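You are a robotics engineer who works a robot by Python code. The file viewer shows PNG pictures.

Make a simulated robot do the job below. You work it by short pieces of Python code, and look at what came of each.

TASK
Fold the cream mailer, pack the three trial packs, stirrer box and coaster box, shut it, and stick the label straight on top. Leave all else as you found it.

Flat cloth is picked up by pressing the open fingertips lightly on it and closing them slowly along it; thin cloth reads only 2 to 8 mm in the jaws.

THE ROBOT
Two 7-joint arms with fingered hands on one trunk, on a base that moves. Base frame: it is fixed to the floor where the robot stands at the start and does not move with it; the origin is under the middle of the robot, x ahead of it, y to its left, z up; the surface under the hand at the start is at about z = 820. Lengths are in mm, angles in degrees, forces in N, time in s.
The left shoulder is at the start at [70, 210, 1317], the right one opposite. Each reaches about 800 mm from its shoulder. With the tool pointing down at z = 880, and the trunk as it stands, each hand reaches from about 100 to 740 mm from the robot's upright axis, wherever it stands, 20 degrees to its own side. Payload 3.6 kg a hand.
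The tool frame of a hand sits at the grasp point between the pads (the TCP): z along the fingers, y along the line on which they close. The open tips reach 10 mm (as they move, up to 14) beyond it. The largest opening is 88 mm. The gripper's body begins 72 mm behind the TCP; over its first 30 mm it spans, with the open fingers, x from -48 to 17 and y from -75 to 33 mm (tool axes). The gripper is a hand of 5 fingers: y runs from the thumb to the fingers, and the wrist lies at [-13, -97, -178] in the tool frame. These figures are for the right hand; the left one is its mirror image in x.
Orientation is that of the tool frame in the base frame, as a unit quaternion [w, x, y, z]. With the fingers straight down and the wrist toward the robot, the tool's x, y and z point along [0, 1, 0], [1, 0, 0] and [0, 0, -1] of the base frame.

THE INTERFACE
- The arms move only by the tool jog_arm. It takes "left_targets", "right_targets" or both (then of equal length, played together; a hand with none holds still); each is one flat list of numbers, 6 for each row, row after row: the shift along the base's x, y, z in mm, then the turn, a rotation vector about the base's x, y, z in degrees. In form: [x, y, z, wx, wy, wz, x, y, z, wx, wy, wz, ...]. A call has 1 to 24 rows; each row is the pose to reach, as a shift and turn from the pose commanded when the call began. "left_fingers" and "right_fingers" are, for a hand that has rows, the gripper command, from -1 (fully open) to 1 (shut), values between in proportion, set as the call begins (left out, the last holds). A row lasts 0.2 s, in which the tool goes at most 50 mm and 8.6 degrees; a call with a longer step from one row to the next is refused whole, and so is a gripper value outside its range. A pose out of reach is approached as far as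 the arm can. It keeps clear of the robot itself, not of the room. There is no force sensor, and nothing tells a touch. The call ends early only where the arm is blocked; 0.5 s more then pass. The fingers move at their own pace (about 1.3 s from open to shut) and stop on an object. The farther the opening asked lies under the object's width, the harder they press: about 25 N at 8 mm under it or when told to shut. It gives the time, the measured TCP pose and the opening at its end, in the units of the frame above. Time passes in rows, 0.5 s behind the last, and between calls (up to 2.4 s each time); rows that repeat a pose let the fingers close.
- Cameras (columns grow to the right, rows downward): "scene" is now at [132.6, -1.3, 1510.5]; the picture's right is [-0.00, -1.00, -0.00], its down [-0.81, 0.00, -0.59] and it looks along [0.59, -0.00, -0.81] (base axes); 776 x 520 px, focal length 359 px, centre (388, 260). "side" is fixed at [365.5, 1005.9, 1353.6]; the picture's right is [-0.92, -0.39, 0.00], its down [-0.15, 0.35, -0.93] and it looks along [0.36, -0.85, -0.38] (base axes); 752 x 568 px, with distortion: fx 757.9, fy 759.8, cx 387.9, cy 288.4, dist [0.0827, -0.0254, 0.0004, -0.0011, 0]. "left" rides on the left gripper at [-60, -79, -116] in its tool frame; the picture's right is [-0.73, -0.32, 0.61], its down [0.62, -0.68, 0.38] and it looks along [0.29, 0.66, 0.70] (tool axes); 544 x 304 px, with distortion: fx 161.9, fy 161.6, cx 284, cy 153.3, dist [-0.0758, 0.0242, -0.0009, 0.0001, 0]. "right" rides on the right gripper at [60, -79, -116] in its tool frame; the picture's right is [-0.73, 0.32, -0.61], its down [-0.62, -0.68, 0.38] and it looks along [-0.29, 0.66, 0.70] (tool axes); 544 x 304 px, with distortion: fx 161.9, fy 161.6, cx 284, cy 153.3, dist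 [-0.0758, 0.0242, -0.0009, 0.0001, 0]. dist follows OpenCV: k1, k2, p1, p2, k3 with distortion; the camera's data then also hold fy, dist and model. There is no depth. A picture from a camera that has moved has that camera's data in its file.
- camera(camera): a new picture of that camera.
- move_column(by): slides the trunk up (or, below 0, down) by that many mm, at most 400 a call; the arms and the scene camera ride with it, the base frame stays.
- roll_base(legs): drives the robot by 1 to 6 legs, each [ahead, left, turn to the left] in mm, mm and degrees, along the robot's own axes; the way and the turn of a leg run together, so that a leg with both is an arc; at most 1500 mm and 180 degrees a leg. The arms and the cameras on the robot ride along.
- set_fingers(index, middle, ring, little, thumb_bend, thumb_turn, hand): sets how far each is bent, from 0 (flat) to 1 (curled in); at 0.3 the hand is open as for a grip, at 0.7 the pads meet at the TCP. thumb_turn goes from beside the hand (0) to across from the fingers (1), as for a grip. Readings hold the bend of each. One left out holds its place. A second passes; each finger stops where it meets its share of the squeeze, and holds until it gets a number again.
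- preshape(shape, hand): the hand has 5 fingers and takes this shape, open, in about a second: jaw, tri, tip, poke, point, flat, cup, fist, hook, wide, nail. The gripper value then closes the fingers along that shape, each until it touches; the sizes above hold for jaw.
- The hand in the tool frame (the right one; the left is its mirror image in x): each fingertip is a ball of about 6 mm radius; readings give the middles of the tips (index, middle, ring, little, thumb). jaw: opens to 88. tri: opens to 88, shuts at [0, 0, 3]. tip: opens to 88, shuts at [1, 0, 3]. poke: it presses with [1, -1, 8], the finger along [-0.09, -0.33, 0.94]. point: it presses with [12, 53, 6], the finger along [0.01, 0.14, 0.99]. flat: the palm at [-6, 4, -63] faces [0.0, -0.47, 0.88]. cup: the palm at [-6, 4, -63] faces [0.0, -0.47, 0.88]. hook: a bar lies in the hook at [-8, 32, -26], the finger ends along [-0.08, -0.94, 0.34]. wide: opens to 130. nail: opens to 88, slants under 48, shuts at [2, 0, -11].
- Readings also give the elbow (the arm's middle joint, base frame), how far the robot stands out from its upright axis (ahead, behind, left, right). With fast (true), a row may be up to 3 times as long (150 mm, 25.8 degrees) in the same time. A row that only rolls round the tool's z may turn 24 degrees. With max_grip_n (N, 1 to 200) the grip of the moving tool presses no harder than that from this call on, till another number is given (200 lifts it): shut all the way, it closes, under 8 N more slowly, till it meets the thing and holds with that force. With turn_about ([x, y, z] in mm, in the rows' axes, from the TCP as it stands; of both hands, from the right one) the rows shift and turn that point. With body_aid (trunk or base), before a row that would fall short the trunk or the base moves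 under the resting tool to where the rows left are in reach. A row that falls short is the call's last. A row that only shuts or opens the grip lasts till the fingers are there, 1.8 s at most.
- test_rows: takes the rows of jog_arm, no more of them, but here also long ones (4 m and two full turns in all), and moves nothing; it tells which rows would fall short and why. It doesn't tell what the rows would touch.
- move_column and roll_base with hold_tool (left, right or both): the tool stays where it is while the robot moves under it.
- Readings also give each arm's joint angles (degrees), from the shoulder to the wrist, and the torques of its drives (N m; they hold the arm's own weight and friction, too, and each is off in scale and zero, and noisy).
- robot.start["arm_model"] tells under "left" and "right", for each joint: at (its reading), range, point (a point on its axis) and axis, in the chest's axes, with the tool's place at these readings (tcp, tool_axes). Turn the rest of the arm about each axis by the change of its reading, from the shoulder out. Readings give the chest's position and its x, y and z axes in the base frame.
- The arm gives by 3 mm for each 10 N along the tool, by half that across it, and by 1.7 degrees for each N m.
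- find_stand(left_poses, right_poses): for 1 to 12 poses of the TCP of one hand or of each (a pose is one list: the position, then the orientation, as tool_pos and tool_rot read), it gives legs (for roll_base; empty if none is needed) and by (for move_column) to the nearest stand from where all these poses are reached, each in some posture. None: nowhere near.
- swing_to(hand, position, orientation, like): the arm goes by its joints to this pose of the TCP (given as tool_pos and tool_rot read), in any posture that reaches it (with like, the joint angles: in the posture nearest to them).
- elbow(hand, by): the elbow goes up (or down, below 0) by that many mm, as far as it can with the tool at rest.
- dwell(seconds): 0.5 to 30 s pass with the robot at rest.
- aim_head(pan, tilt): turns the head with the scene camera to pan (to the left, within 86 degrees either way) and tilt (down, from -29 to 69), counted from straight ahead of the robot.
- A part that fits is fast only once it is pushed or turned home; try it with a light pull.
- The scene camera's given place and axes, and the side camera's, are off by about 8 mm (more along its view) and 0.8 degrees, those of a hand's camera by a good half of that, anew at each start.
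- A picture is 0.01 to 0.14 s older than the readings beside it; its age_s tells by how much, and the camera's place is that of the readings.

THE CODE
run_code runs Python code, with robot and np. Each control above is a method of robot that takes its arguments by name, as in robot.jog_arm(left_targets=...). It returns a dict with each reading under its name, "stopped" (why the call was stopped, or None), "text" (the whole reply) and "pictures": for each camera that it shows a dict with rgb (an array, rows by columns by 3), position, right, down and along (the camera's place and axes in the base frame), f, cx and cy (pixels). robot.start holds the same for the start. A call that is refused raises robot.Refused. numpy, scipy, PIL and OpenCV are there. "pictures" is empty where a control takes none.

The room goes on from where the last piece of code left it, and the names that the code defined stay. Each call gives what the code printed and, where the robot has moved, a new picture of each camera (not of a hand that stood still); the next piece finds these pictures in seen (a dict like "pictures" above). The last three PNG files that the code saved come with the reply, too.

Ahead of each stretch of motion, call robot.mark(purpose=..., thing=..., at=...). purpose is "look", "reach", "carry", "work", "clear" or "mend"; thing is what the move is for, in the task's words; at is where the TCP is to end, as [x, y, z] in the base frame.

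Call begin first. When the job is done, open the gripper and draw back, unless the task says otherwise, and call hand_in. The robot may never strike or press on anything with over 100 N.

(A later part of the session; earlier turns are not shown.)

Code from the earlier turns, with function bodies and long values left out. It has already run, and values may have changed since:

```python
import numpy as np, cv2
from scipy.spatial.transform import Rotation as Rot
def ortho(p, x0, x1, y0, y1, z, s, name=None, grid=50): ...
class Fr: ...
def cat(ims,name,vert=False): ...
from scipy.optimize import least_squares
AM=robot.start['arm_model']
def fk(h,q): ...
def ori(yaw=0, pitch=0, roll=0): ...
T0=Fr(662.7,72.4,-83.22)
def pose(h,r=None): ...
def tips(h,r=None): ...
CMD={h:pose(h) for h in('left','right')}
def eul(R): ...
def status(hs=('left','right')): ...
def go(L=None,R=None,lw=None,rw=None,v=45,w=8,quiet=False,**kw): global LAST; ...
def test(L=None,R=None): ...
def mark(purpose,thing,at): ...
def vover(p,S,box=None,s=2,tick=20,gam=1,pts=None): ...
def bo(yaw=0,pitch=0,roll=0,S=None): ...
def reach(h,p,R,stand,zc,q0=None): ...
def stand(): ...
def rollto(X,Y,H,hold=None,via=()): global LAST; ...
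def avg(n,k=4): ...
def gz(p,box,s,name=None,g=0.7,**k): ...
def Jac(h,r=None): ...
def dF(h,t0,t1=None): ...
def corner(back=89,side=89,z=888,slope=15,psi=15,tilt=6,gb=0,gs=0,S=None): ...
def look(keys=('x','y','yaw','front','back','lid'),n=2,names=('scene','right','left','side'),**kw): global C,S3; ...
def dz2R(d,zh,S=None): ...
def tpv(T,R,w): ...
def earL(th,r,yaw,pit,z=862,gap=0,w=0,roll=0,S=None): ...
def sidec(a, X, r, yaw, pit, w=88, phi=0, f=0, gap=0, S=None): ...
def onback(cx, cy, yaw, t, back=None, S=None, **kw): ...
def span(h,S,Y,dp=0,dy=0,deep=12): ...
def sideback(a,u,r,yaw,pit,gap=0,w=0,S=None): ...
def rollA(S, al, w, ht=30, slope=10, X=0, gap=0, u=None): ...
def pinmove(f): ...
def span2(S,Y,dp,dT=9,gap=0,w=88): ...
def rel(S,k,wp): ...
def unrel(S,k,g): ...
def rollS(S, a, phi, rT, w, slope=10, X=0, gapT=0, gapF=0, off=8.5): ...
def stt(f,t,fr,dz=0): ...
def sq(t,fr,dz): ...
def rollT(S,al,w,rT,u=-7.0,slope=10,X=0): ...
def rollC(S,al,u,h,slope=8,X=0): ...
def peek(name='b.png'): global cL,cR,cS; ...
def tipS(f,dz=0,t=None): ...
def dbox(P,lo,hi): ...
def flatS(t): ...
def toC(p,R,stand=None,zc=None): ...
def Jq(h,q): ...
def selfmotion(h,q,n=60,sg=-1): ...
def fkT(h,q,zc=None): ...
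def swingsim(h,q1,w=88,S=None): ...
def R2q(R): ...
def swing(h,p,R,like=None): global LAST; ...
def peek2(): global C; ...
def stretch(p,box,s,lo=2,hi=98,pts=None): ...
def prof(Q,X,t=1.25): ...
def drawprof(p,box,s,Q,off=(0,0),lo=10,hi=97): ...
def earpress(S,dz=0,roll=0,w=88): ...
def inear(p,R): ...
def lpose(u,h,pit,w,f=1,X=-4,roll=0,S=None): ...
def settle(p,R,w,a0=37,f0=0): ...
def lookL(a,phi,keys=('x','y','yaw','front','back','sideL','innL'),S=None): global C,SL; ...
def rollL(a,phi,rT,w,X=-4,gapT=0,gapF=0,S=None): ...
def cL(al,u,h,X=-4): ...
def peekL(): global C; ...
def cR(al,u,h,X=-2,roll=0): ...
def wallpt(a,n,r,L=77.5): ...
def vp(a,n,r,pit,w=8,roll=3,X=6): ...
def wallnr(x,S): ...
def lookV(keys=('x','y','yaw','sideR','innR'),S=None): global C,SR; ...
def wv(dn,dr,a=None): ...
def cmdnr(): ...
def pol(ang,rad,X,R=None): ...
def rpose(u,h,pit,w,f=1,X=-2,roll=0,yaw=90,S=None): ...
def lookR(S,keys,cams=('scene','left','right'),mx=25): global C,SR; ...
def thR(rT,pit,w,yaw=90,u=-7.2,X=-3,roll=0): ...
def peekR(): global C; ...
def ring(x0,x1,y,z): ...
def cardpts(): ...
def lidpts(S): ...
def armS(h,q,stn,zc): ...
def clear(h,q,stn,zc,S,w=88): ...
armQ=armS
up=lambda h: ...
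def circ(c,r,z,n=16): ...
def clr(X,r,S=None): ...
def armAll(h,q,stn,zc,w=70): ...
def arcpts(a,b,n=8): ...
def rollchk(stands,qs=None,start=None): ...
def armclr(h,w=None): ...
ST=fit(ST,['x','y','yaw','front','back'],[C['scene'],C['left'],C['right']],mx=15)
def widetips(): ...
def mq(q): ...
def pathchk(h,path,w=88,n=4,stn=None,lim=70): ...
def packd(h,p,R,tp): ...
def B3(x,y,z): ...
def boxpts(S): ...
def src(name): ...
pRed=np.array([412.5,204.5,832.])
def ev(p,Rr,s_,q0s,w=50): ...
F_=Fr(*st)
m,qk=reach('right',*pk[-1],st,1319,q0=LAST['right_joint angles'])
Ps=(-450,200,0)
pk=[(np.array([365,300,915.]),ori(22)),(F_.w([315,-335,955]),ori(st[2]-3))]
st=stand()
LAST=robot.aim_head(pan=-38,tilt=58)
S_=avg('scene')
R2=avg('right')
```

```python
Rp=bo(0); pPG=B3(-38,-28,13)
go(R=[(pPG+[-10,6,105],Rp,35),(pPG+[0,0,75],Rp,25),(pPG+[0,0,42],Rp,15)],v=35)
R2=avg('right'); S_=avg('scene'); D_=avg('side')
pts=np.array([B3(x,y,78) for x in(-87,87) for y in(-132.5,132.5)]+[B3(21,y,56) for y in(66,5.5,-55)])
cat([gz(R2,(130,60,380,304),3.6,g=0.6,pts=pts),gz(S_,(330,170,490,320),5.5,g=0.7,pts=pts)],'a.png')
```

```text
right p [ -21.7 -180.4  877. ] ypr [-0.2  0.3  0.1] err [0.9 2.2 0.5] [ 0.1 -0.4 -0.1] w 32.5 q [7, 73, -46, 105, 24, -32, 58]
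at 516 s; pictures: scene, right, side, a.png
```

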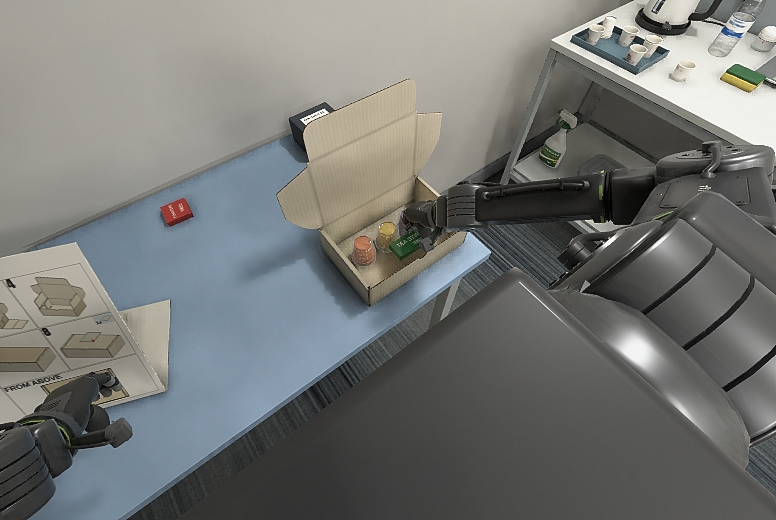

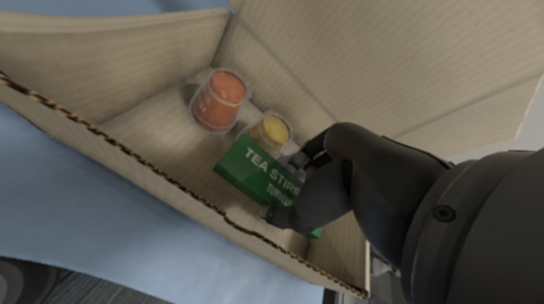

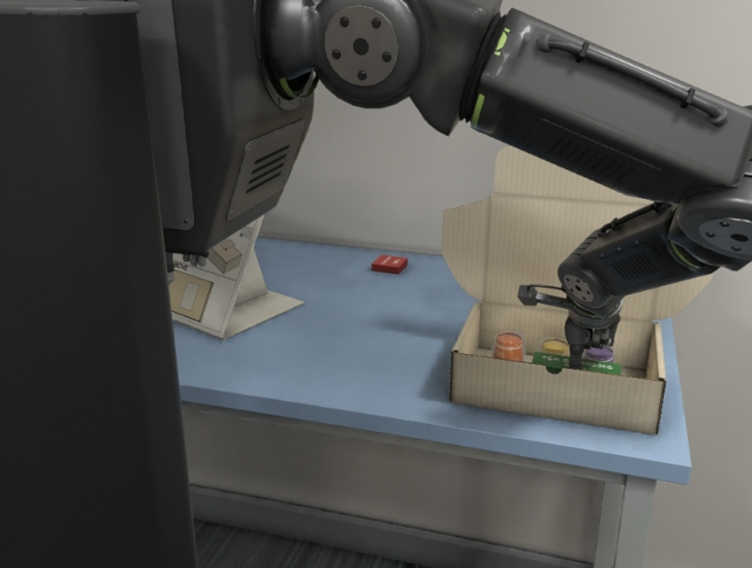

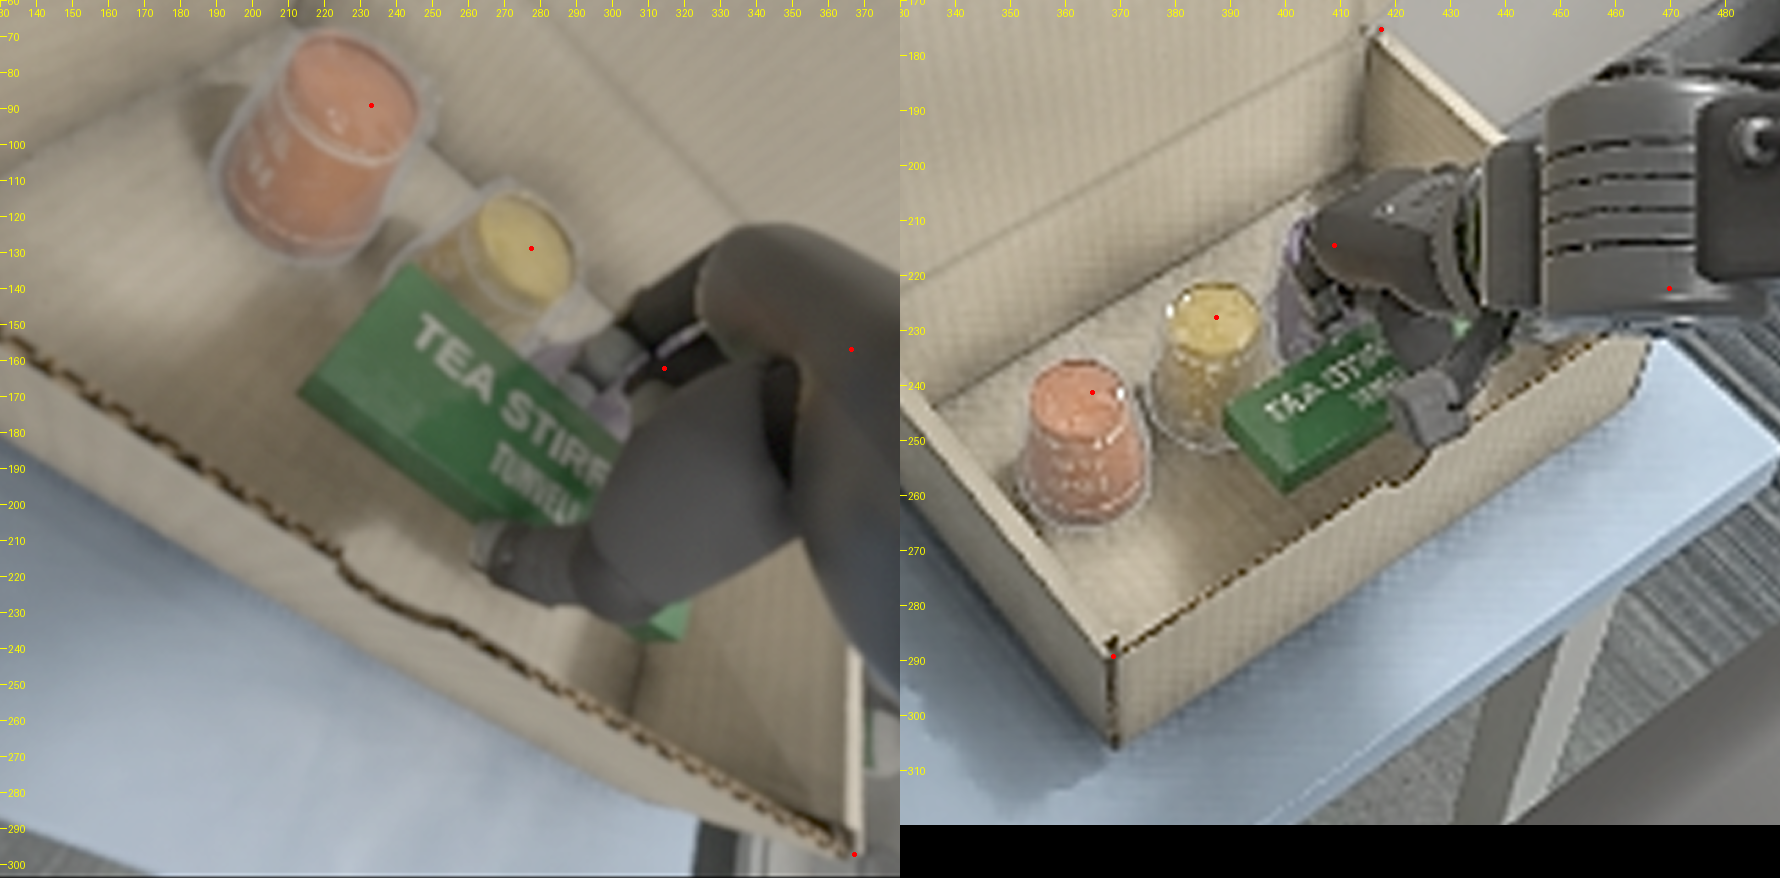

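```python
pp=pPG+[0,-1.5,0]
go(R=[(pp+[0,0,10],Rp,12),(pp,Rp,6)])
mark('clear','stirrer box',pp+[0,0,110])
go(R=[(pp,Rp),(pp,Rp),(pp+[0,0,30],Rp,12),(pp+[0,0,75],Rp,25),(pp+[-8,15,115],Rp,35)],rw=45,max_grip_n=200)
R2=avg('right'); S_=avg('scene')
cat([gz(R2,(130,60,380,304),3.6,g=0.6,pts=pts),gz(S_,(330,170,490,320),5.5,g=0.7,pts=pts)],'a.png')
```

```text
right p [ -20.6 -182.5  834.7] ypr [-0.1  0.3  0.1] err [2.1 1.6 0.2] [ 0.1 -0.4 -0. ] w 32.5 q [7, 67, -47, 97, 20, -29, 56]
right p [ -29.2 -167.7  950.9] ypr [-0.2  0.3  0.1] err [1.4 1.4 1.4] [ 0.1 -0.4 -0.1] w 44.7 q [8, 83, -42, 119, 29, -39, 62]
at 521 s; pictures: scene, right, side, a.png
```

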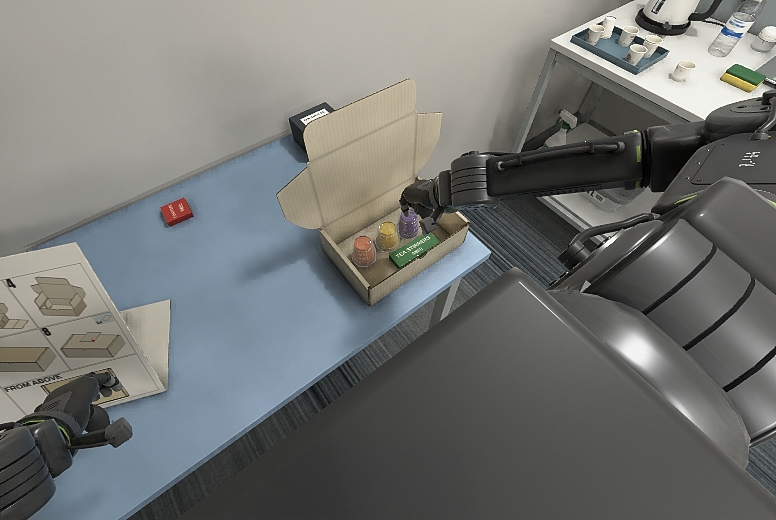

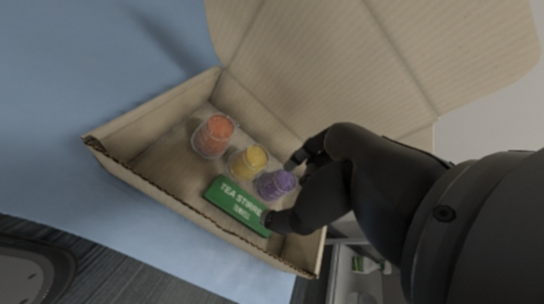

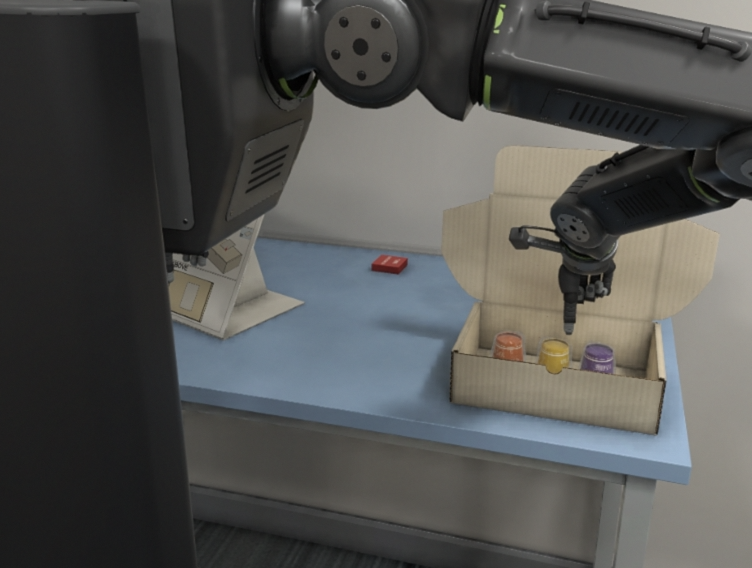

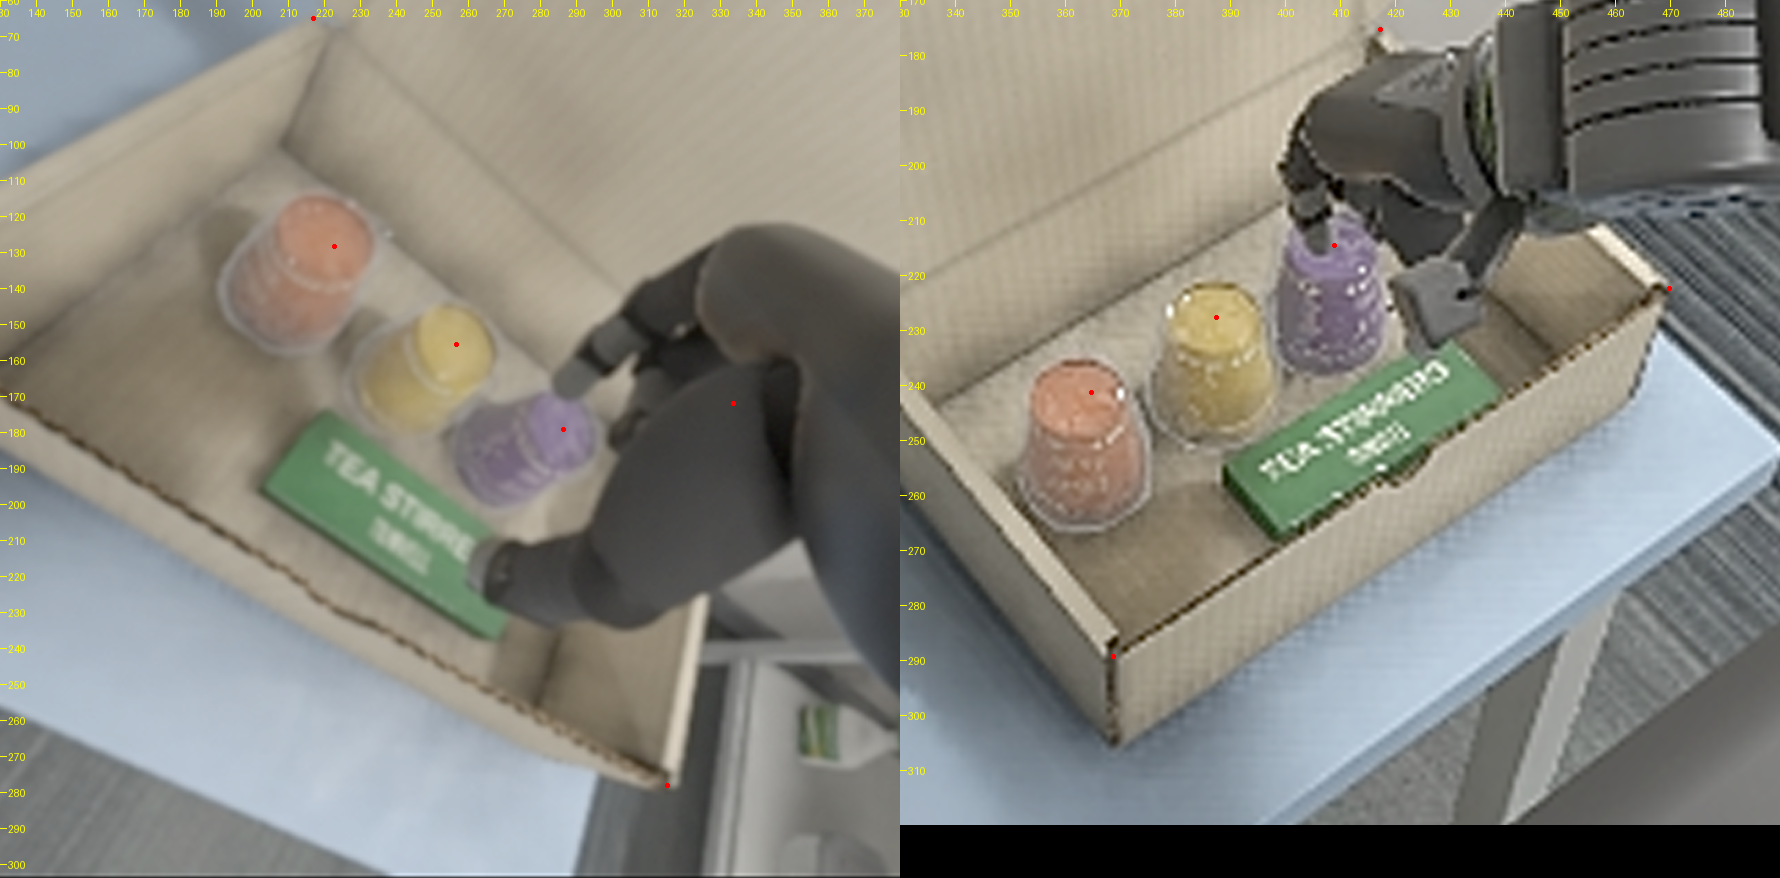

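```python
ITEMS={'red':(412.5,204.5,41,836)}
def elb(h,q,s_,zc):
    A,J,_,_=armQ(h,q,s_,zc); return J[3].round()
for s_ in [(-280,330,20),(-290,300,15),(-290,330,15),(-270,310,25),(-300,330,10),(-280,280,20)]:
    lc=clr(*armAll('left',LAST['left_joint angles'],s_,1319,60))
    print(s_,'left',lc['card'],lc['lwall'],ev(pRed,ori(-4),s_,[[45,30,-70,60,20,-50,80]]),'|',ev(pRed+[-20,10,40],ori(-4),s_,[[45,30,-70,60,20,-50,80]]))
F_=Fr(*st)
pk=(F_.w([330,-270,950]),ori(st[2]-8)); m,qk=reach('right',*pk,st,1319,q0=LAST['right_joint angles']); print(m,qk)
for legs in ([(-290,310,16)],[(-400,300,15),(-290,310,16)]):
    rollchk(legs,qs={'right':qk})
```

```text
(-280, 330, 20) left 111 36 38 [41, 37, -60, 57, 25, -43, 60] box35 card136 | 31 [48, 45, -72, 73, 28, -50, 71] box23 card122
(-290, 300, 15) left 79 74 39 [48, 22, -62, 41, 25, -41, 55] box46 card124 | 31 [52, 32, -74, 61, 28, -50, 67] box27 card125
(-290, 330, 15) left 89 44 41 [47, 26, -60, 44, 26, -40, 52] box52 card120 | 32 [51, 36, -72, 63, 29, -49, 65] box38 card125
(-270, 310, 25) left 129 51 35 [38, 44, -62, 66, 23, -46, 70] box16 card142 | 27 [39, 50, -64, 80, 24, -54, 75] box0 card125
(-300, 330, 10) left 67 57 17 [54, 10, -61, 19, 33, -31, 38] box96 card90 | 35 [53, 25, -70, 51, 30, -46, 56] box61 card115
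(-280, 280, 20) left 96 86 35 [45, 31, -64, 54, 23, -46, 64] box26 card140 | 28 [52, 39, -77, 70, 27, -53, 75] box5 card127
3.631002942972799 [12, 78, -59, 140, 5, -66, 88]
{('right', 'box'): (7, [-325, 278, 12]), ('left', 'lwall'): (62, [-290, 310, 16])}
{('right', 'box'): (45, [-430, 223, 4]), ('left', 'lwall'): (62, [-290, 310, 16])}
at 521 s; pictures: none, as the robot has not moved
```

```python
Cs=(-295,335,12)
for loc in ([400,-220,955],[380,-200,955],[420,-180,955]):
    pk=(F_.w(loc),ori(st[2]-5)); m,qk=reach('right',*pk,st,1319,q0=LAST['right_joint angles']); print(loc,m,qk)
    rollchk([Cs],qs={'right':qk})
```

```text
[400, -220, 955] 10.896729446072982 [50, 65, -89, 132, 15, -70, 87]
{('right', 'box'): (18, [-366, 263, 6]), ('left', 'lwall'): (46, [-295, 335, 12])}
[380, -200, 955] 5.257872052477097 [45, 63, -86, 135, 12, -76, 88]
{('right', 'box'): (39, [-366, 263, 6]), ('left', 'lwall'): (46, [-295, 335, 12])}
[420, -180, 955] 7.611519508849199 [64, 56, -102, 128, 18, -73, 95]
{('right', 'box'): (26, [-384, 246, 5]), ('left', 'lwall'): (46, [-295, 335, 12]), ('right', 'card'): (55, [-295, 335, 12])}
at 521 s; pictures: none, as the robot has not moved
```

```python
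mark('reach','coaster box',pRed)
pk=(F_.w([385,-215,955]),ori(st[2]-5))
go(R=[pk],rw=76,v=42)
rollchk([(-400,300,7),Cs])
rollto(*Cs,via=[(-400,300,7)]); st=stand(); status()
LAST=robot.aim_head(pan=-20,tilt=50)
RR=ori(-4); pth=[(pRed+[-90,0,85],ori(0)),(pRed+[-5,0,35],RR),(pRed,RR)]
pathchk('right',pth,76,n=2); test(R=pth)
```

```text
right p [-55.1 -12.8 956.6] ypr [-4.7  0.1 -0.1] err [2.8 2.4 1.6] [-0.1 -0.1  0.2] w 76.0 q [13, 58, -48, 134, 12, -77, 69]
{('right', 'box'): (54, [-437, 211, 1]), ('left', 'lwall'): (46, [-295, 335, 12])}
stand [-296.6  337.    11.7] None
left p [ 55.2 600.8 965.6] ypr [6.7 0.  0.1] err [0. 0. 0.] [0. 0. 0.] w 59.9 q [84, 59, -125, 133, 16, -62, 97]
right p [127.3 207.  957.3] ypr [ 7.2 -0.  -0.1] err [0. 0. 0.] [0. 0. 0.] w 76.0 q [13, 58, -48, 134, 12, -76, 69]
[225. 206. 937.] [ 4. -0. -0.] 16 [45, 57, -75, 113, 22, -65, 77] {'card': 43, 'box': 48}
[322. 204. 917.] [ 0. -0.  0.] 26 [57, 47, -83, 88, 30, -55, 72] {'box': 32}
[365. 204. 892.] [-2. -0.  0.] 31 [53, 38, -76, 71, 31, -50, 65] {'box': 37, 'red': 44}
[408. 204. 867.] [-4. -0.  0.] 37 [52, 27, -66, 49, 31, -44, 52] {'box': 63, 'wall': 52, 'red': 28}
[410. 204. 850.] [-4. -0.  0.] 39 [50, 23, -63, 41, 30, -40, 49] {'box': 61, 'wall': 57, 'red': -1}
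[412. 204. 832.] [-4. -0.  0.] 30 [51, 18, -60, 32, 30, -36, 45] {'wall': 48, 'red': -6}
every row is in reach
right fingertips at the last pose, as now bent (base frame): [[917.0, -358.0, 827.0], [908.0, -311.0, 871.0], [894.0, -309.0, 877.0], [885.0, -308.0, 883.0], [913.0, -269.0, 829.0]]
at 527 s; pictures: scene, right, left, side
```

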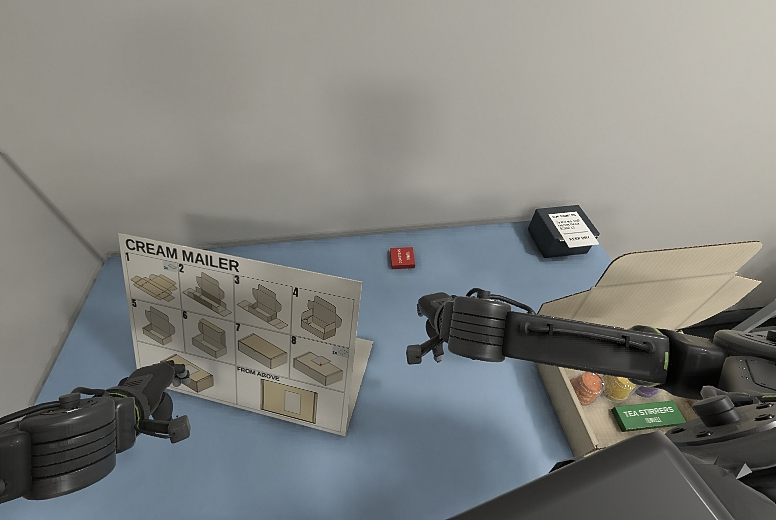

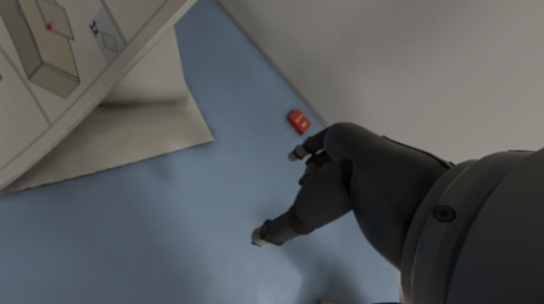

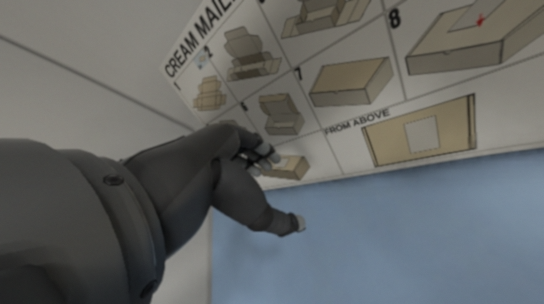

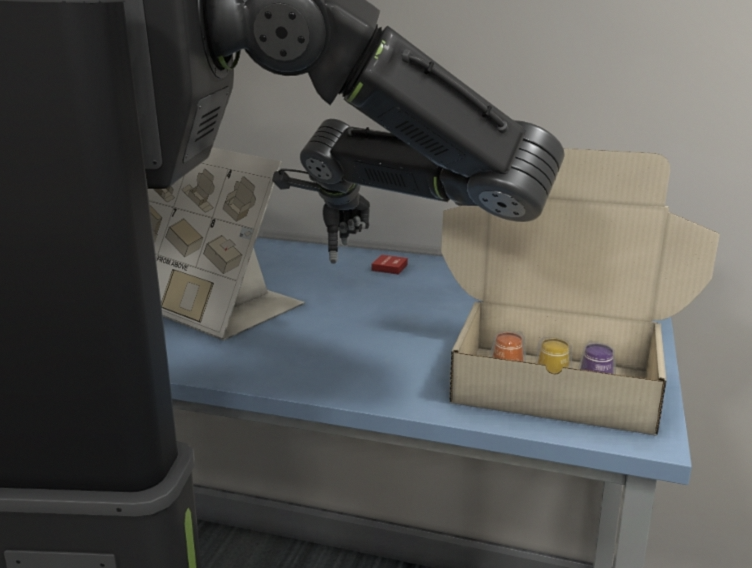

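```python
def ikmin(h,p,R,q0,stn=None,zc=None,wq=(1,1,1,1,1,1,1)):
    stn=stn or stand(); zc=zc or LAST['chest position'][2]
    F=Fr(*stn); pl=F.l(p)-[2,-3,zc]; Rl=F.R.T@R; rg=np.array(AM[h]['range']); q0=np.array(q0,float)
    def f(q):
        a,b_,_,_=fk(h,q); return np.r_[a-pl,3*np.degrees(Rot.from_matrix(b_@Rl.T).as_rotvec()),0.05*(q-q0)*np.array(wq)]
    s=least_squares(f,np.clip(q0,rg[:,0]+.5,rg[:,1]-.5),bounds=(rg[:,0],rg[:,1]),max_nfev=30); return s.x,np.linalg.norm(s.fun[:6])
def pathmin(h,path,w=76,n=3,lim=70):
    q=LAST[h+'_joint angles']; p0,R0_=CMD[h]; stn=stand(); zc=LAST['chest position'][2]
    for p1,R1,*_ in path:
        for f in np.linspace(0,1,n+1)[1:]:
            p=p0+(np.array(p1)-p0)*f; Rr=Rot.from_rotvec(Rot.from_matrix(R1@R0_.T).as_rotvec()*f).as_matrix()@R0_
            q,e=ikmin(h,p,Rr,q); c=clr(*armAll(h,q,stn,zc,w))
            print(p.round(),eul(Rr).round(),round(e,1),q.round().astype(int).tolist(),elb(h,q,stn,zc),{k:v for k,v in c.items() if v<lim})
        p0,R0_=np.array(p1),R1
print(T0.l(LAST['right_elbow']).round(), armclr('right'))
pathmin('right',pth)
```

```text
[ -77.  -93. 1145.] {}
[192. 206. 944.] [ 5. -0. -0.] 0.0 [20, 53, -47, 121, 17, -73, 64] [ -52.  -66. 1136.] {'card': 56}
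[257. 205. 930.] [ 2. -0. -0.] 0.0 [27, 47, -47, 106, 20, -69, 58] [ -25.  -36. 1126.] {'card': 46, 'box': 52}
[322. 204. 917.] [ 0. -0.  0.] 0.0 [34, 39, -48, 88, 22, -63, 53] [   5.    1. 1123.] {'box': 37}
[351. 204. 900.] [-1. -0.  0.] 0.0 [37, 35, -49, 77, 22, -59, 50] [  19.   25. 1121.] {'box': 32, 'red': 55}
[379. 204. 884.] [-3. -0.  0.] 0.0 [41, 30, -49, 65, 22, -54, 48] [  34.   53. 1123.] {'box': 37, 'red': 38}
[408. 204. 867.] [-4. -0.  0.] 0.0 [46, 23, -50, 49, 23, -47, 44] [  52.   90. 1131.] {'box': 54, 'wall': 56, 'red': 22}
[409. 204. 855.] [-4. -0.  0.] 0.0 [46, 21, -50, 44, 23, -44, 43] [  54.   99. 1131.] {'box': 58, 'wall': 55, 'red': 10}
[411. 204. 844.] [-4. -0.  0.] 0.0 [47, 19, -50, 39, 23, -41, 42] [  57.  111. 1131.] {'box': 64, 'wall': 53, 'red': 0}
[412. 204. 832.] [-4. -0.  0.] 0.0 [48, 17, -50, 32, 24, -37, 40] [  60.  126. 1134.] {'wall': 51, 'red': -4}
at 527 s; pictures: none, as the robot has not moved
```

```python
go(R=[(np.array([290,204,922.]),ori(1))],v=42); c=armclr('right'); print(T0.l(LAST['right_elbow']).round(),c)
if c.get('box',99)>28:
    go(R=[(pRed+[-40,0,58],ori(-3)),(pRed+[-2,0,30],RR)],v=35); print(T0.l(LAST['right_elbow']).round(),armclr('right'))
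    R2=avg('right'); q=dict(R2); q['rgb']=((q['rgb']/255.)**0.5*255).astype(np.uint8)
    cat([gz(R2,(200,100,360,300),4,g=0.5,pts=tips('right')),ortho(q,350,480,130,280,836,5,grid=20)],'a.png')
```

```text
right p [289.3 205.2 922.1] ypr [ 1.  -0.1  0.4] err [-0.7  1.2  0.1] [0.3 0.1 0. ] w 76.0 q [30, 43, -47, 97, 21, -66, 56]
[ -13.  -21. 1123.] {'card': 65, 'box': 34, 'red': 84}
right p [411.1 204.3 857.1] ypr [-3.9 -0.1 -0.1] err [ 0.6 -0.2 -4.9] [-0.1  0.1  0.1] w 76.0 q [46, 22, -48, 45, 22, -45, 42]
[  53.   99. 1131.] {'box': 55, 'wall': 54, 'red': 11}
at 530 s; pictures: scene, right, side, a.png
```

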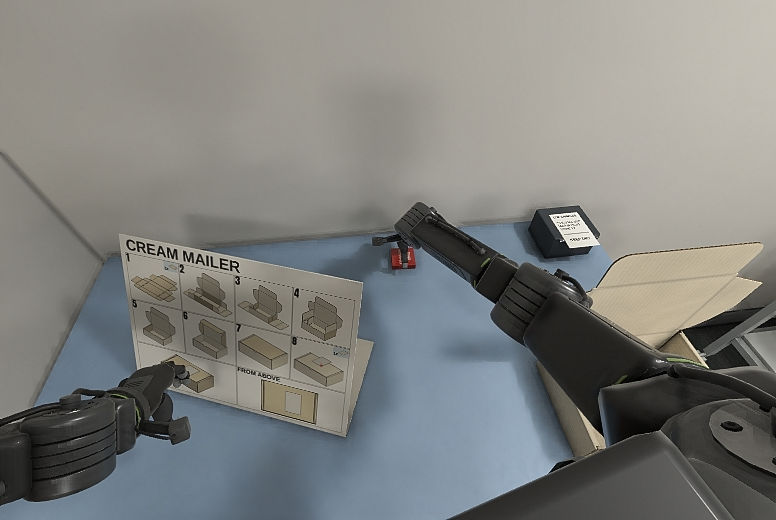

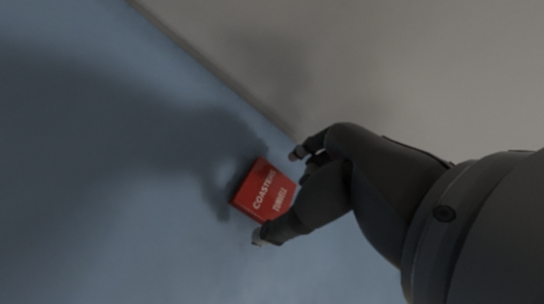

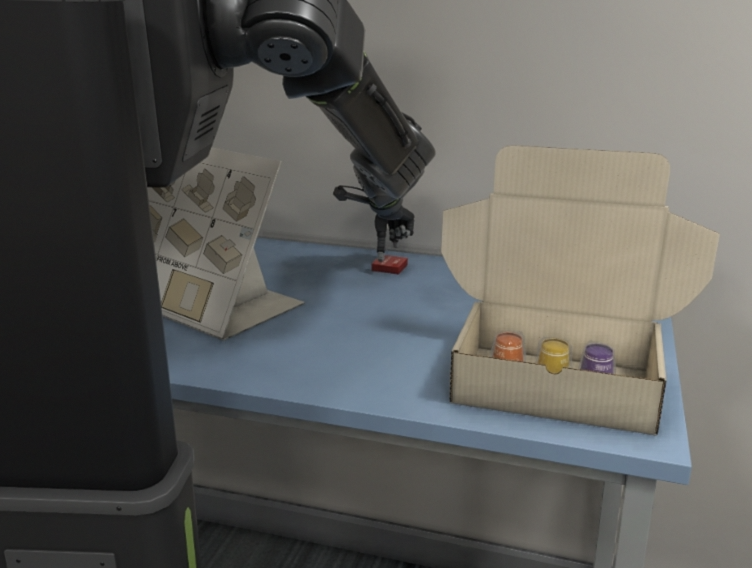

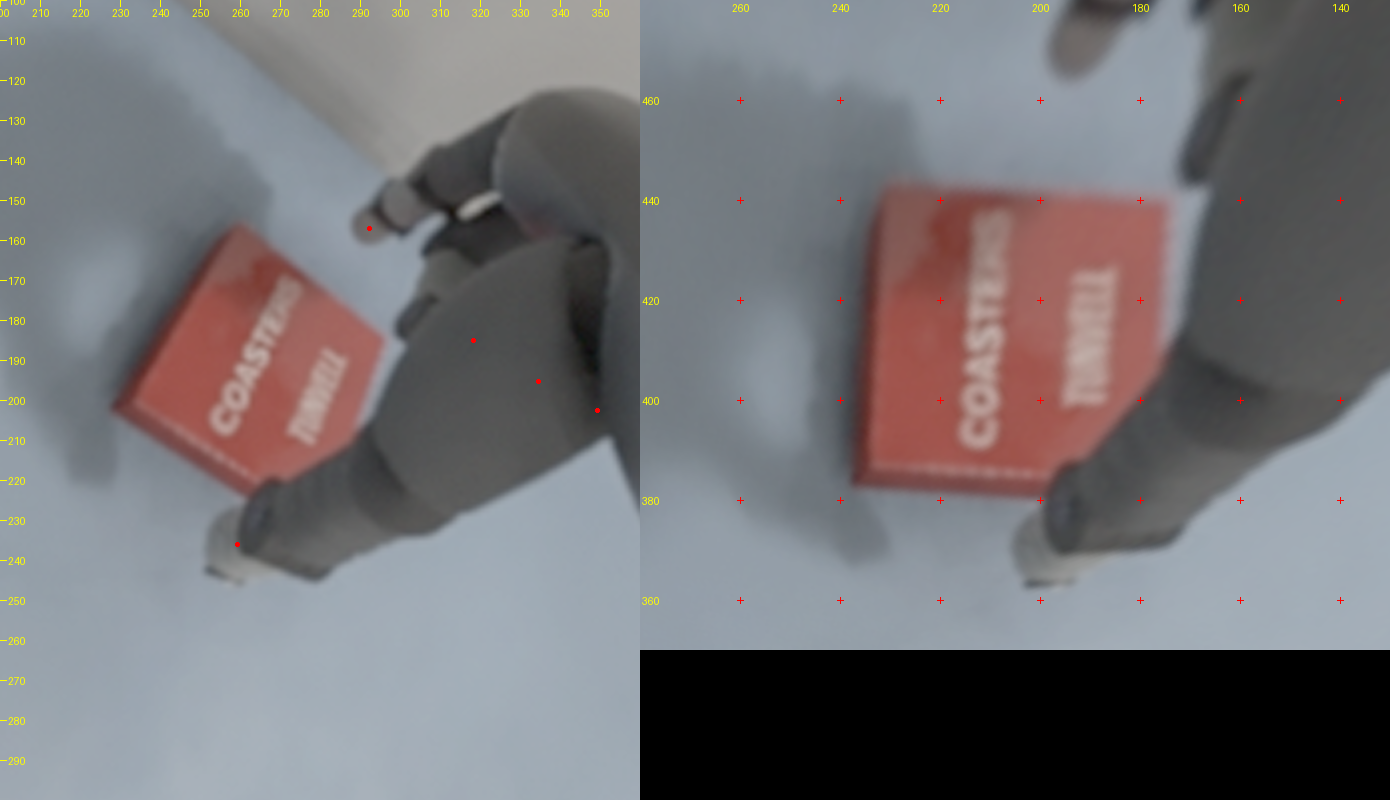

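```python
RR=ori(-3.3); tR=np.array([414.,204,835])
go(R=[(tR+[0,0,10],RR,12),(tR,RR,6)])
dz=831.3-pose('right')[0][2]; print(dz)
tR2=tR+[0,0,np.clip(dz,-5,0)]
go(R=[(tR2,RR),(tR2,RR)],rw=0,max_grip_n=14); print(LAST['right_fingertips']); zgR=pose('right')[0][2]
mark('carry','coaster box',B3(-36,-26,29))
go(R=[(tR+[0,0,12],RR,8),(tR+[-15,0,45],RR,18)]); print(LAST['right_fingertips'])
R3=avg('right'); D_=avg('side')
cat([gz(R3,(200,100,360,300),4,g=0.5,pts=tips('right')),gz(D_,(340,180,440,290),7,g=0.6,pts=tips('right'))],'a.png')
```

```text
right p [414.6 203.4 833.7] ypr [-3.2  0.1 -0.1] err [ 0.6 -0.6 -1.3] [-0.1 -0.1  0.1] w 76.0 q [48, 17, -48, 32, 23, -37, 39]
-2.400000000000091
right p [414.5 203.5 831.6] ypr [-3.3 -0.  -0.1] err [ 0.5 -0.5 -1. ] [-0.1  0.  -0. ] w 52.3 q [48, 16, -48, 31, 23, -36, 38]
[[-0.7, 31.8, 4.2], [-6.7, -3.4, -45.5], [-20.8, -6.0, -51.3], [-30.2, -5.4, -57.1], [0.1, -32.3, 2.9]]
right p [399.9 204.  878.9] ypr [-3.3  0.   0.1] err [ 0.9  0.  -1.1] [ 0.1 -0.  -0. ] w 52.3 q [44, 27, -49, 57, 23, -51, 45]
[[0.0, 31.9, 2.9], [-6.6, -1.9, -49.6], [-20.3, -5.0, -53.7], [-31.0, -6.8, -58.6], [0.1, -32.3, 2.9]]
at 536 s; pictures: scene, right, side, a.png
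```

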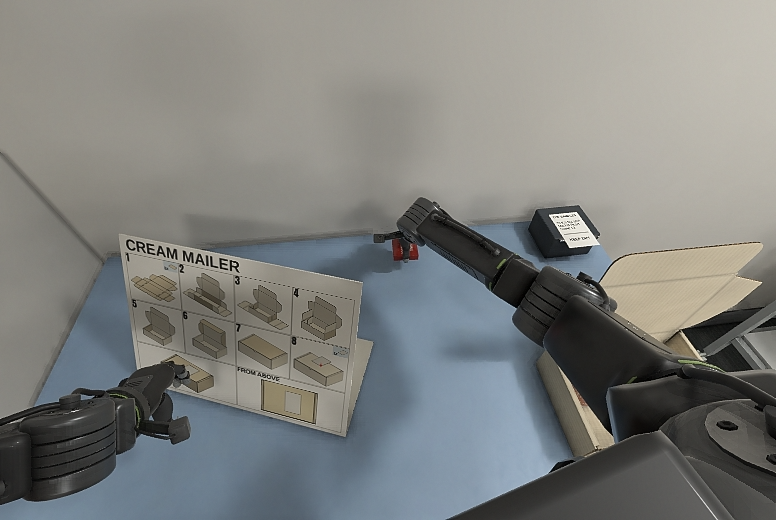

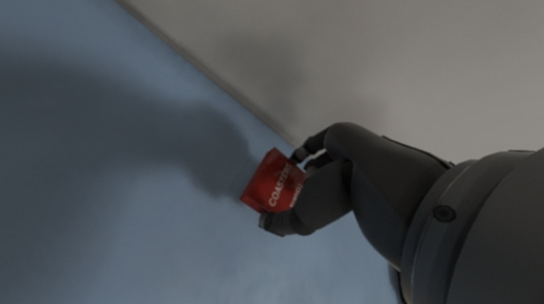

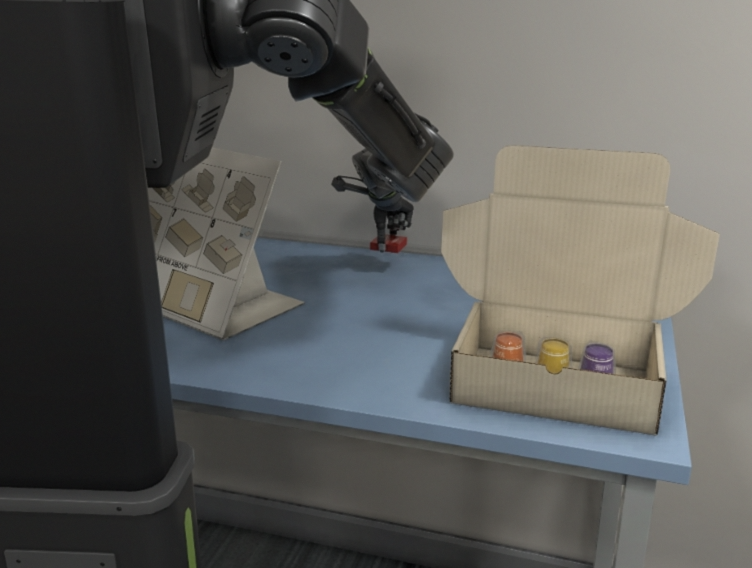

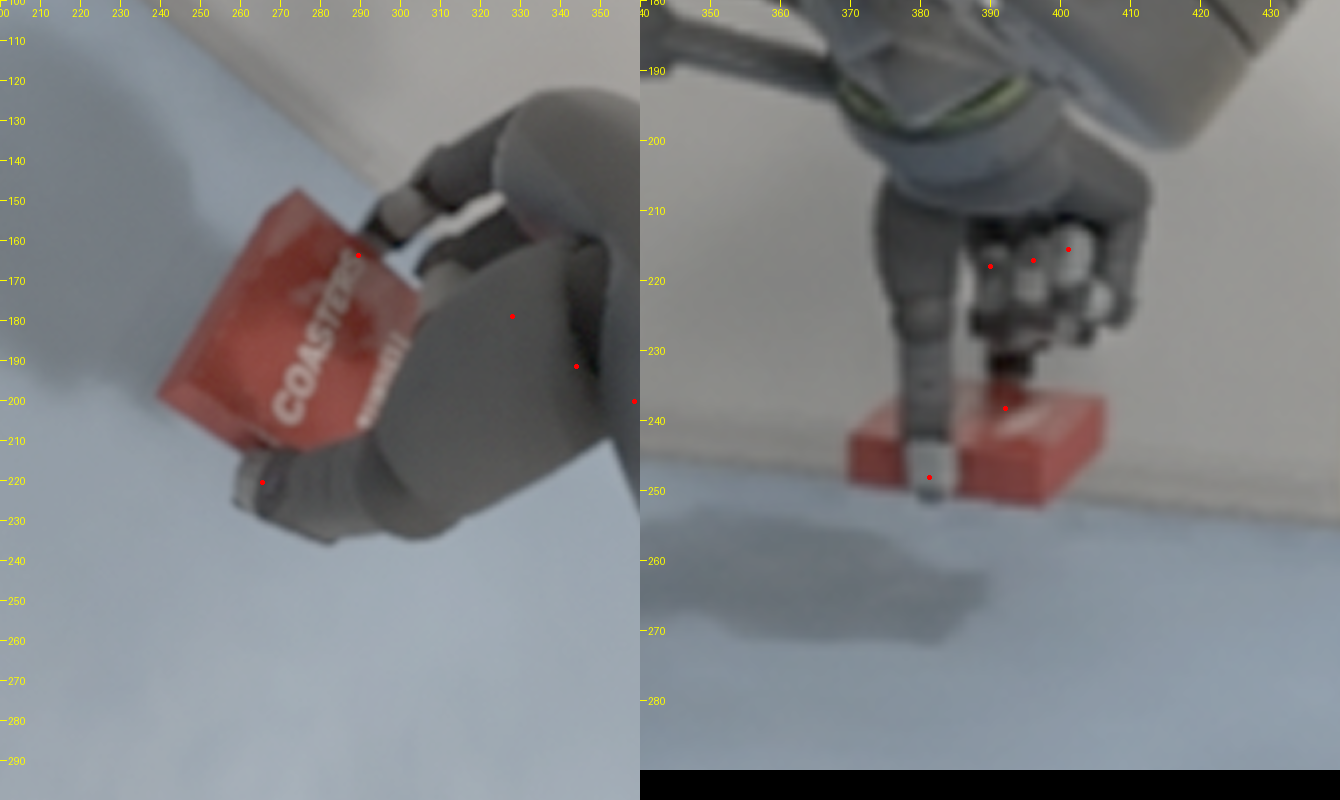

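```python
go(R=[(np.array([290,204,922.]),ori(1)),(np.array([135,200,957.]),ori(7))],v=42); print(armclr('right'))
ITEMS={}
Ps=(-455,150,0); rollchk([(-410,295,7),Ps])
```

```text
right p [134.6 200.8 955. ] ypr [ 6.9  0.1 -0. ] err [-0.4  0.8 -2. ] [ 0.  -0.1 -0.1] w 52.1 q [12, 59, -46, 133, 13, -75, 68]
{}
{('left', 'lwall'): (52, [-311, 331, 11]), ('right', 'box'): (48, [-436, 204, 3])}
at 538 s; pictures: scene, right, side
```

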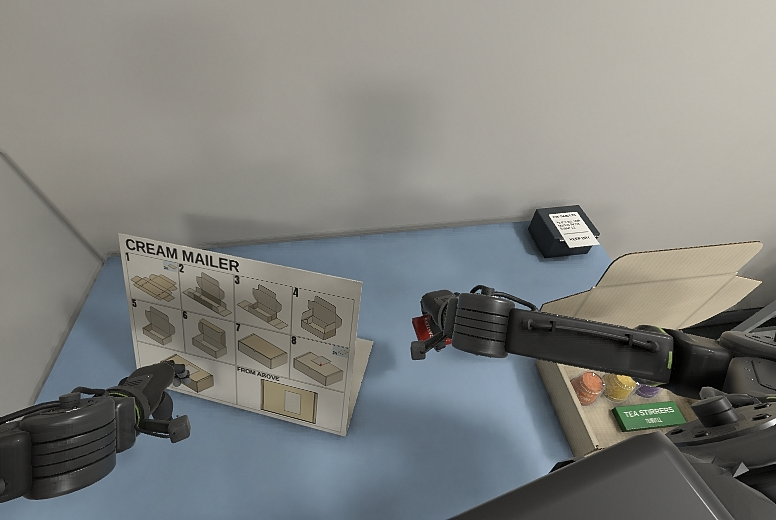

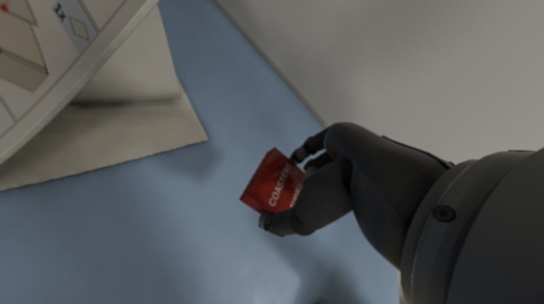

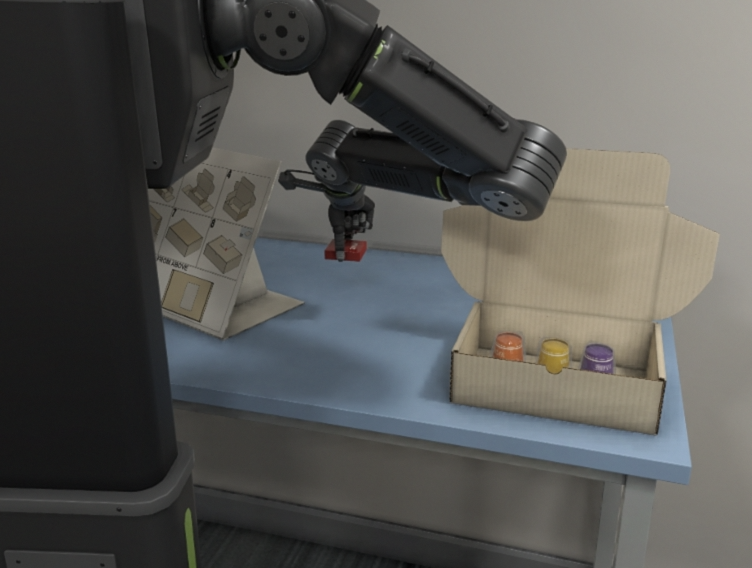

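```python
rollto(*Ps,via=[(-410,295,7)]); st=stand()
LAST=robot.aim_head(pan=-33,tilt=58)
Rp=bo(0,-2); pPR=B3(-37,-26.5,1.5+16+11.6)
go(R=[(pPR+[-8,12,100],Rp,35),(pPR+[0,0,65],Rp,25),(pPR+[0,0,30],Rp,15)],v=35)
R2=avg('right'); S_=avg('scene')
cat([gz(R2,(130,60,380,304),3.6,g=0.6,pts=pts),gz(S_,(320,160,480,310),5.5,g=0.7,pts=pts)],'a.png')
```

```text
stand [-457.2  152.6   -0.1] None
right p [ -19.  -179.9  880.4] ypr [-0.  -2.1 -0.1] err [ 2.7  1.2 -0.2] [-0.1  0.1  0.1] w 52.1 q [10, 66, -44, 108, 25, -44, 54]
at 544 s; pictures: scene, right, left, side, a.png
```

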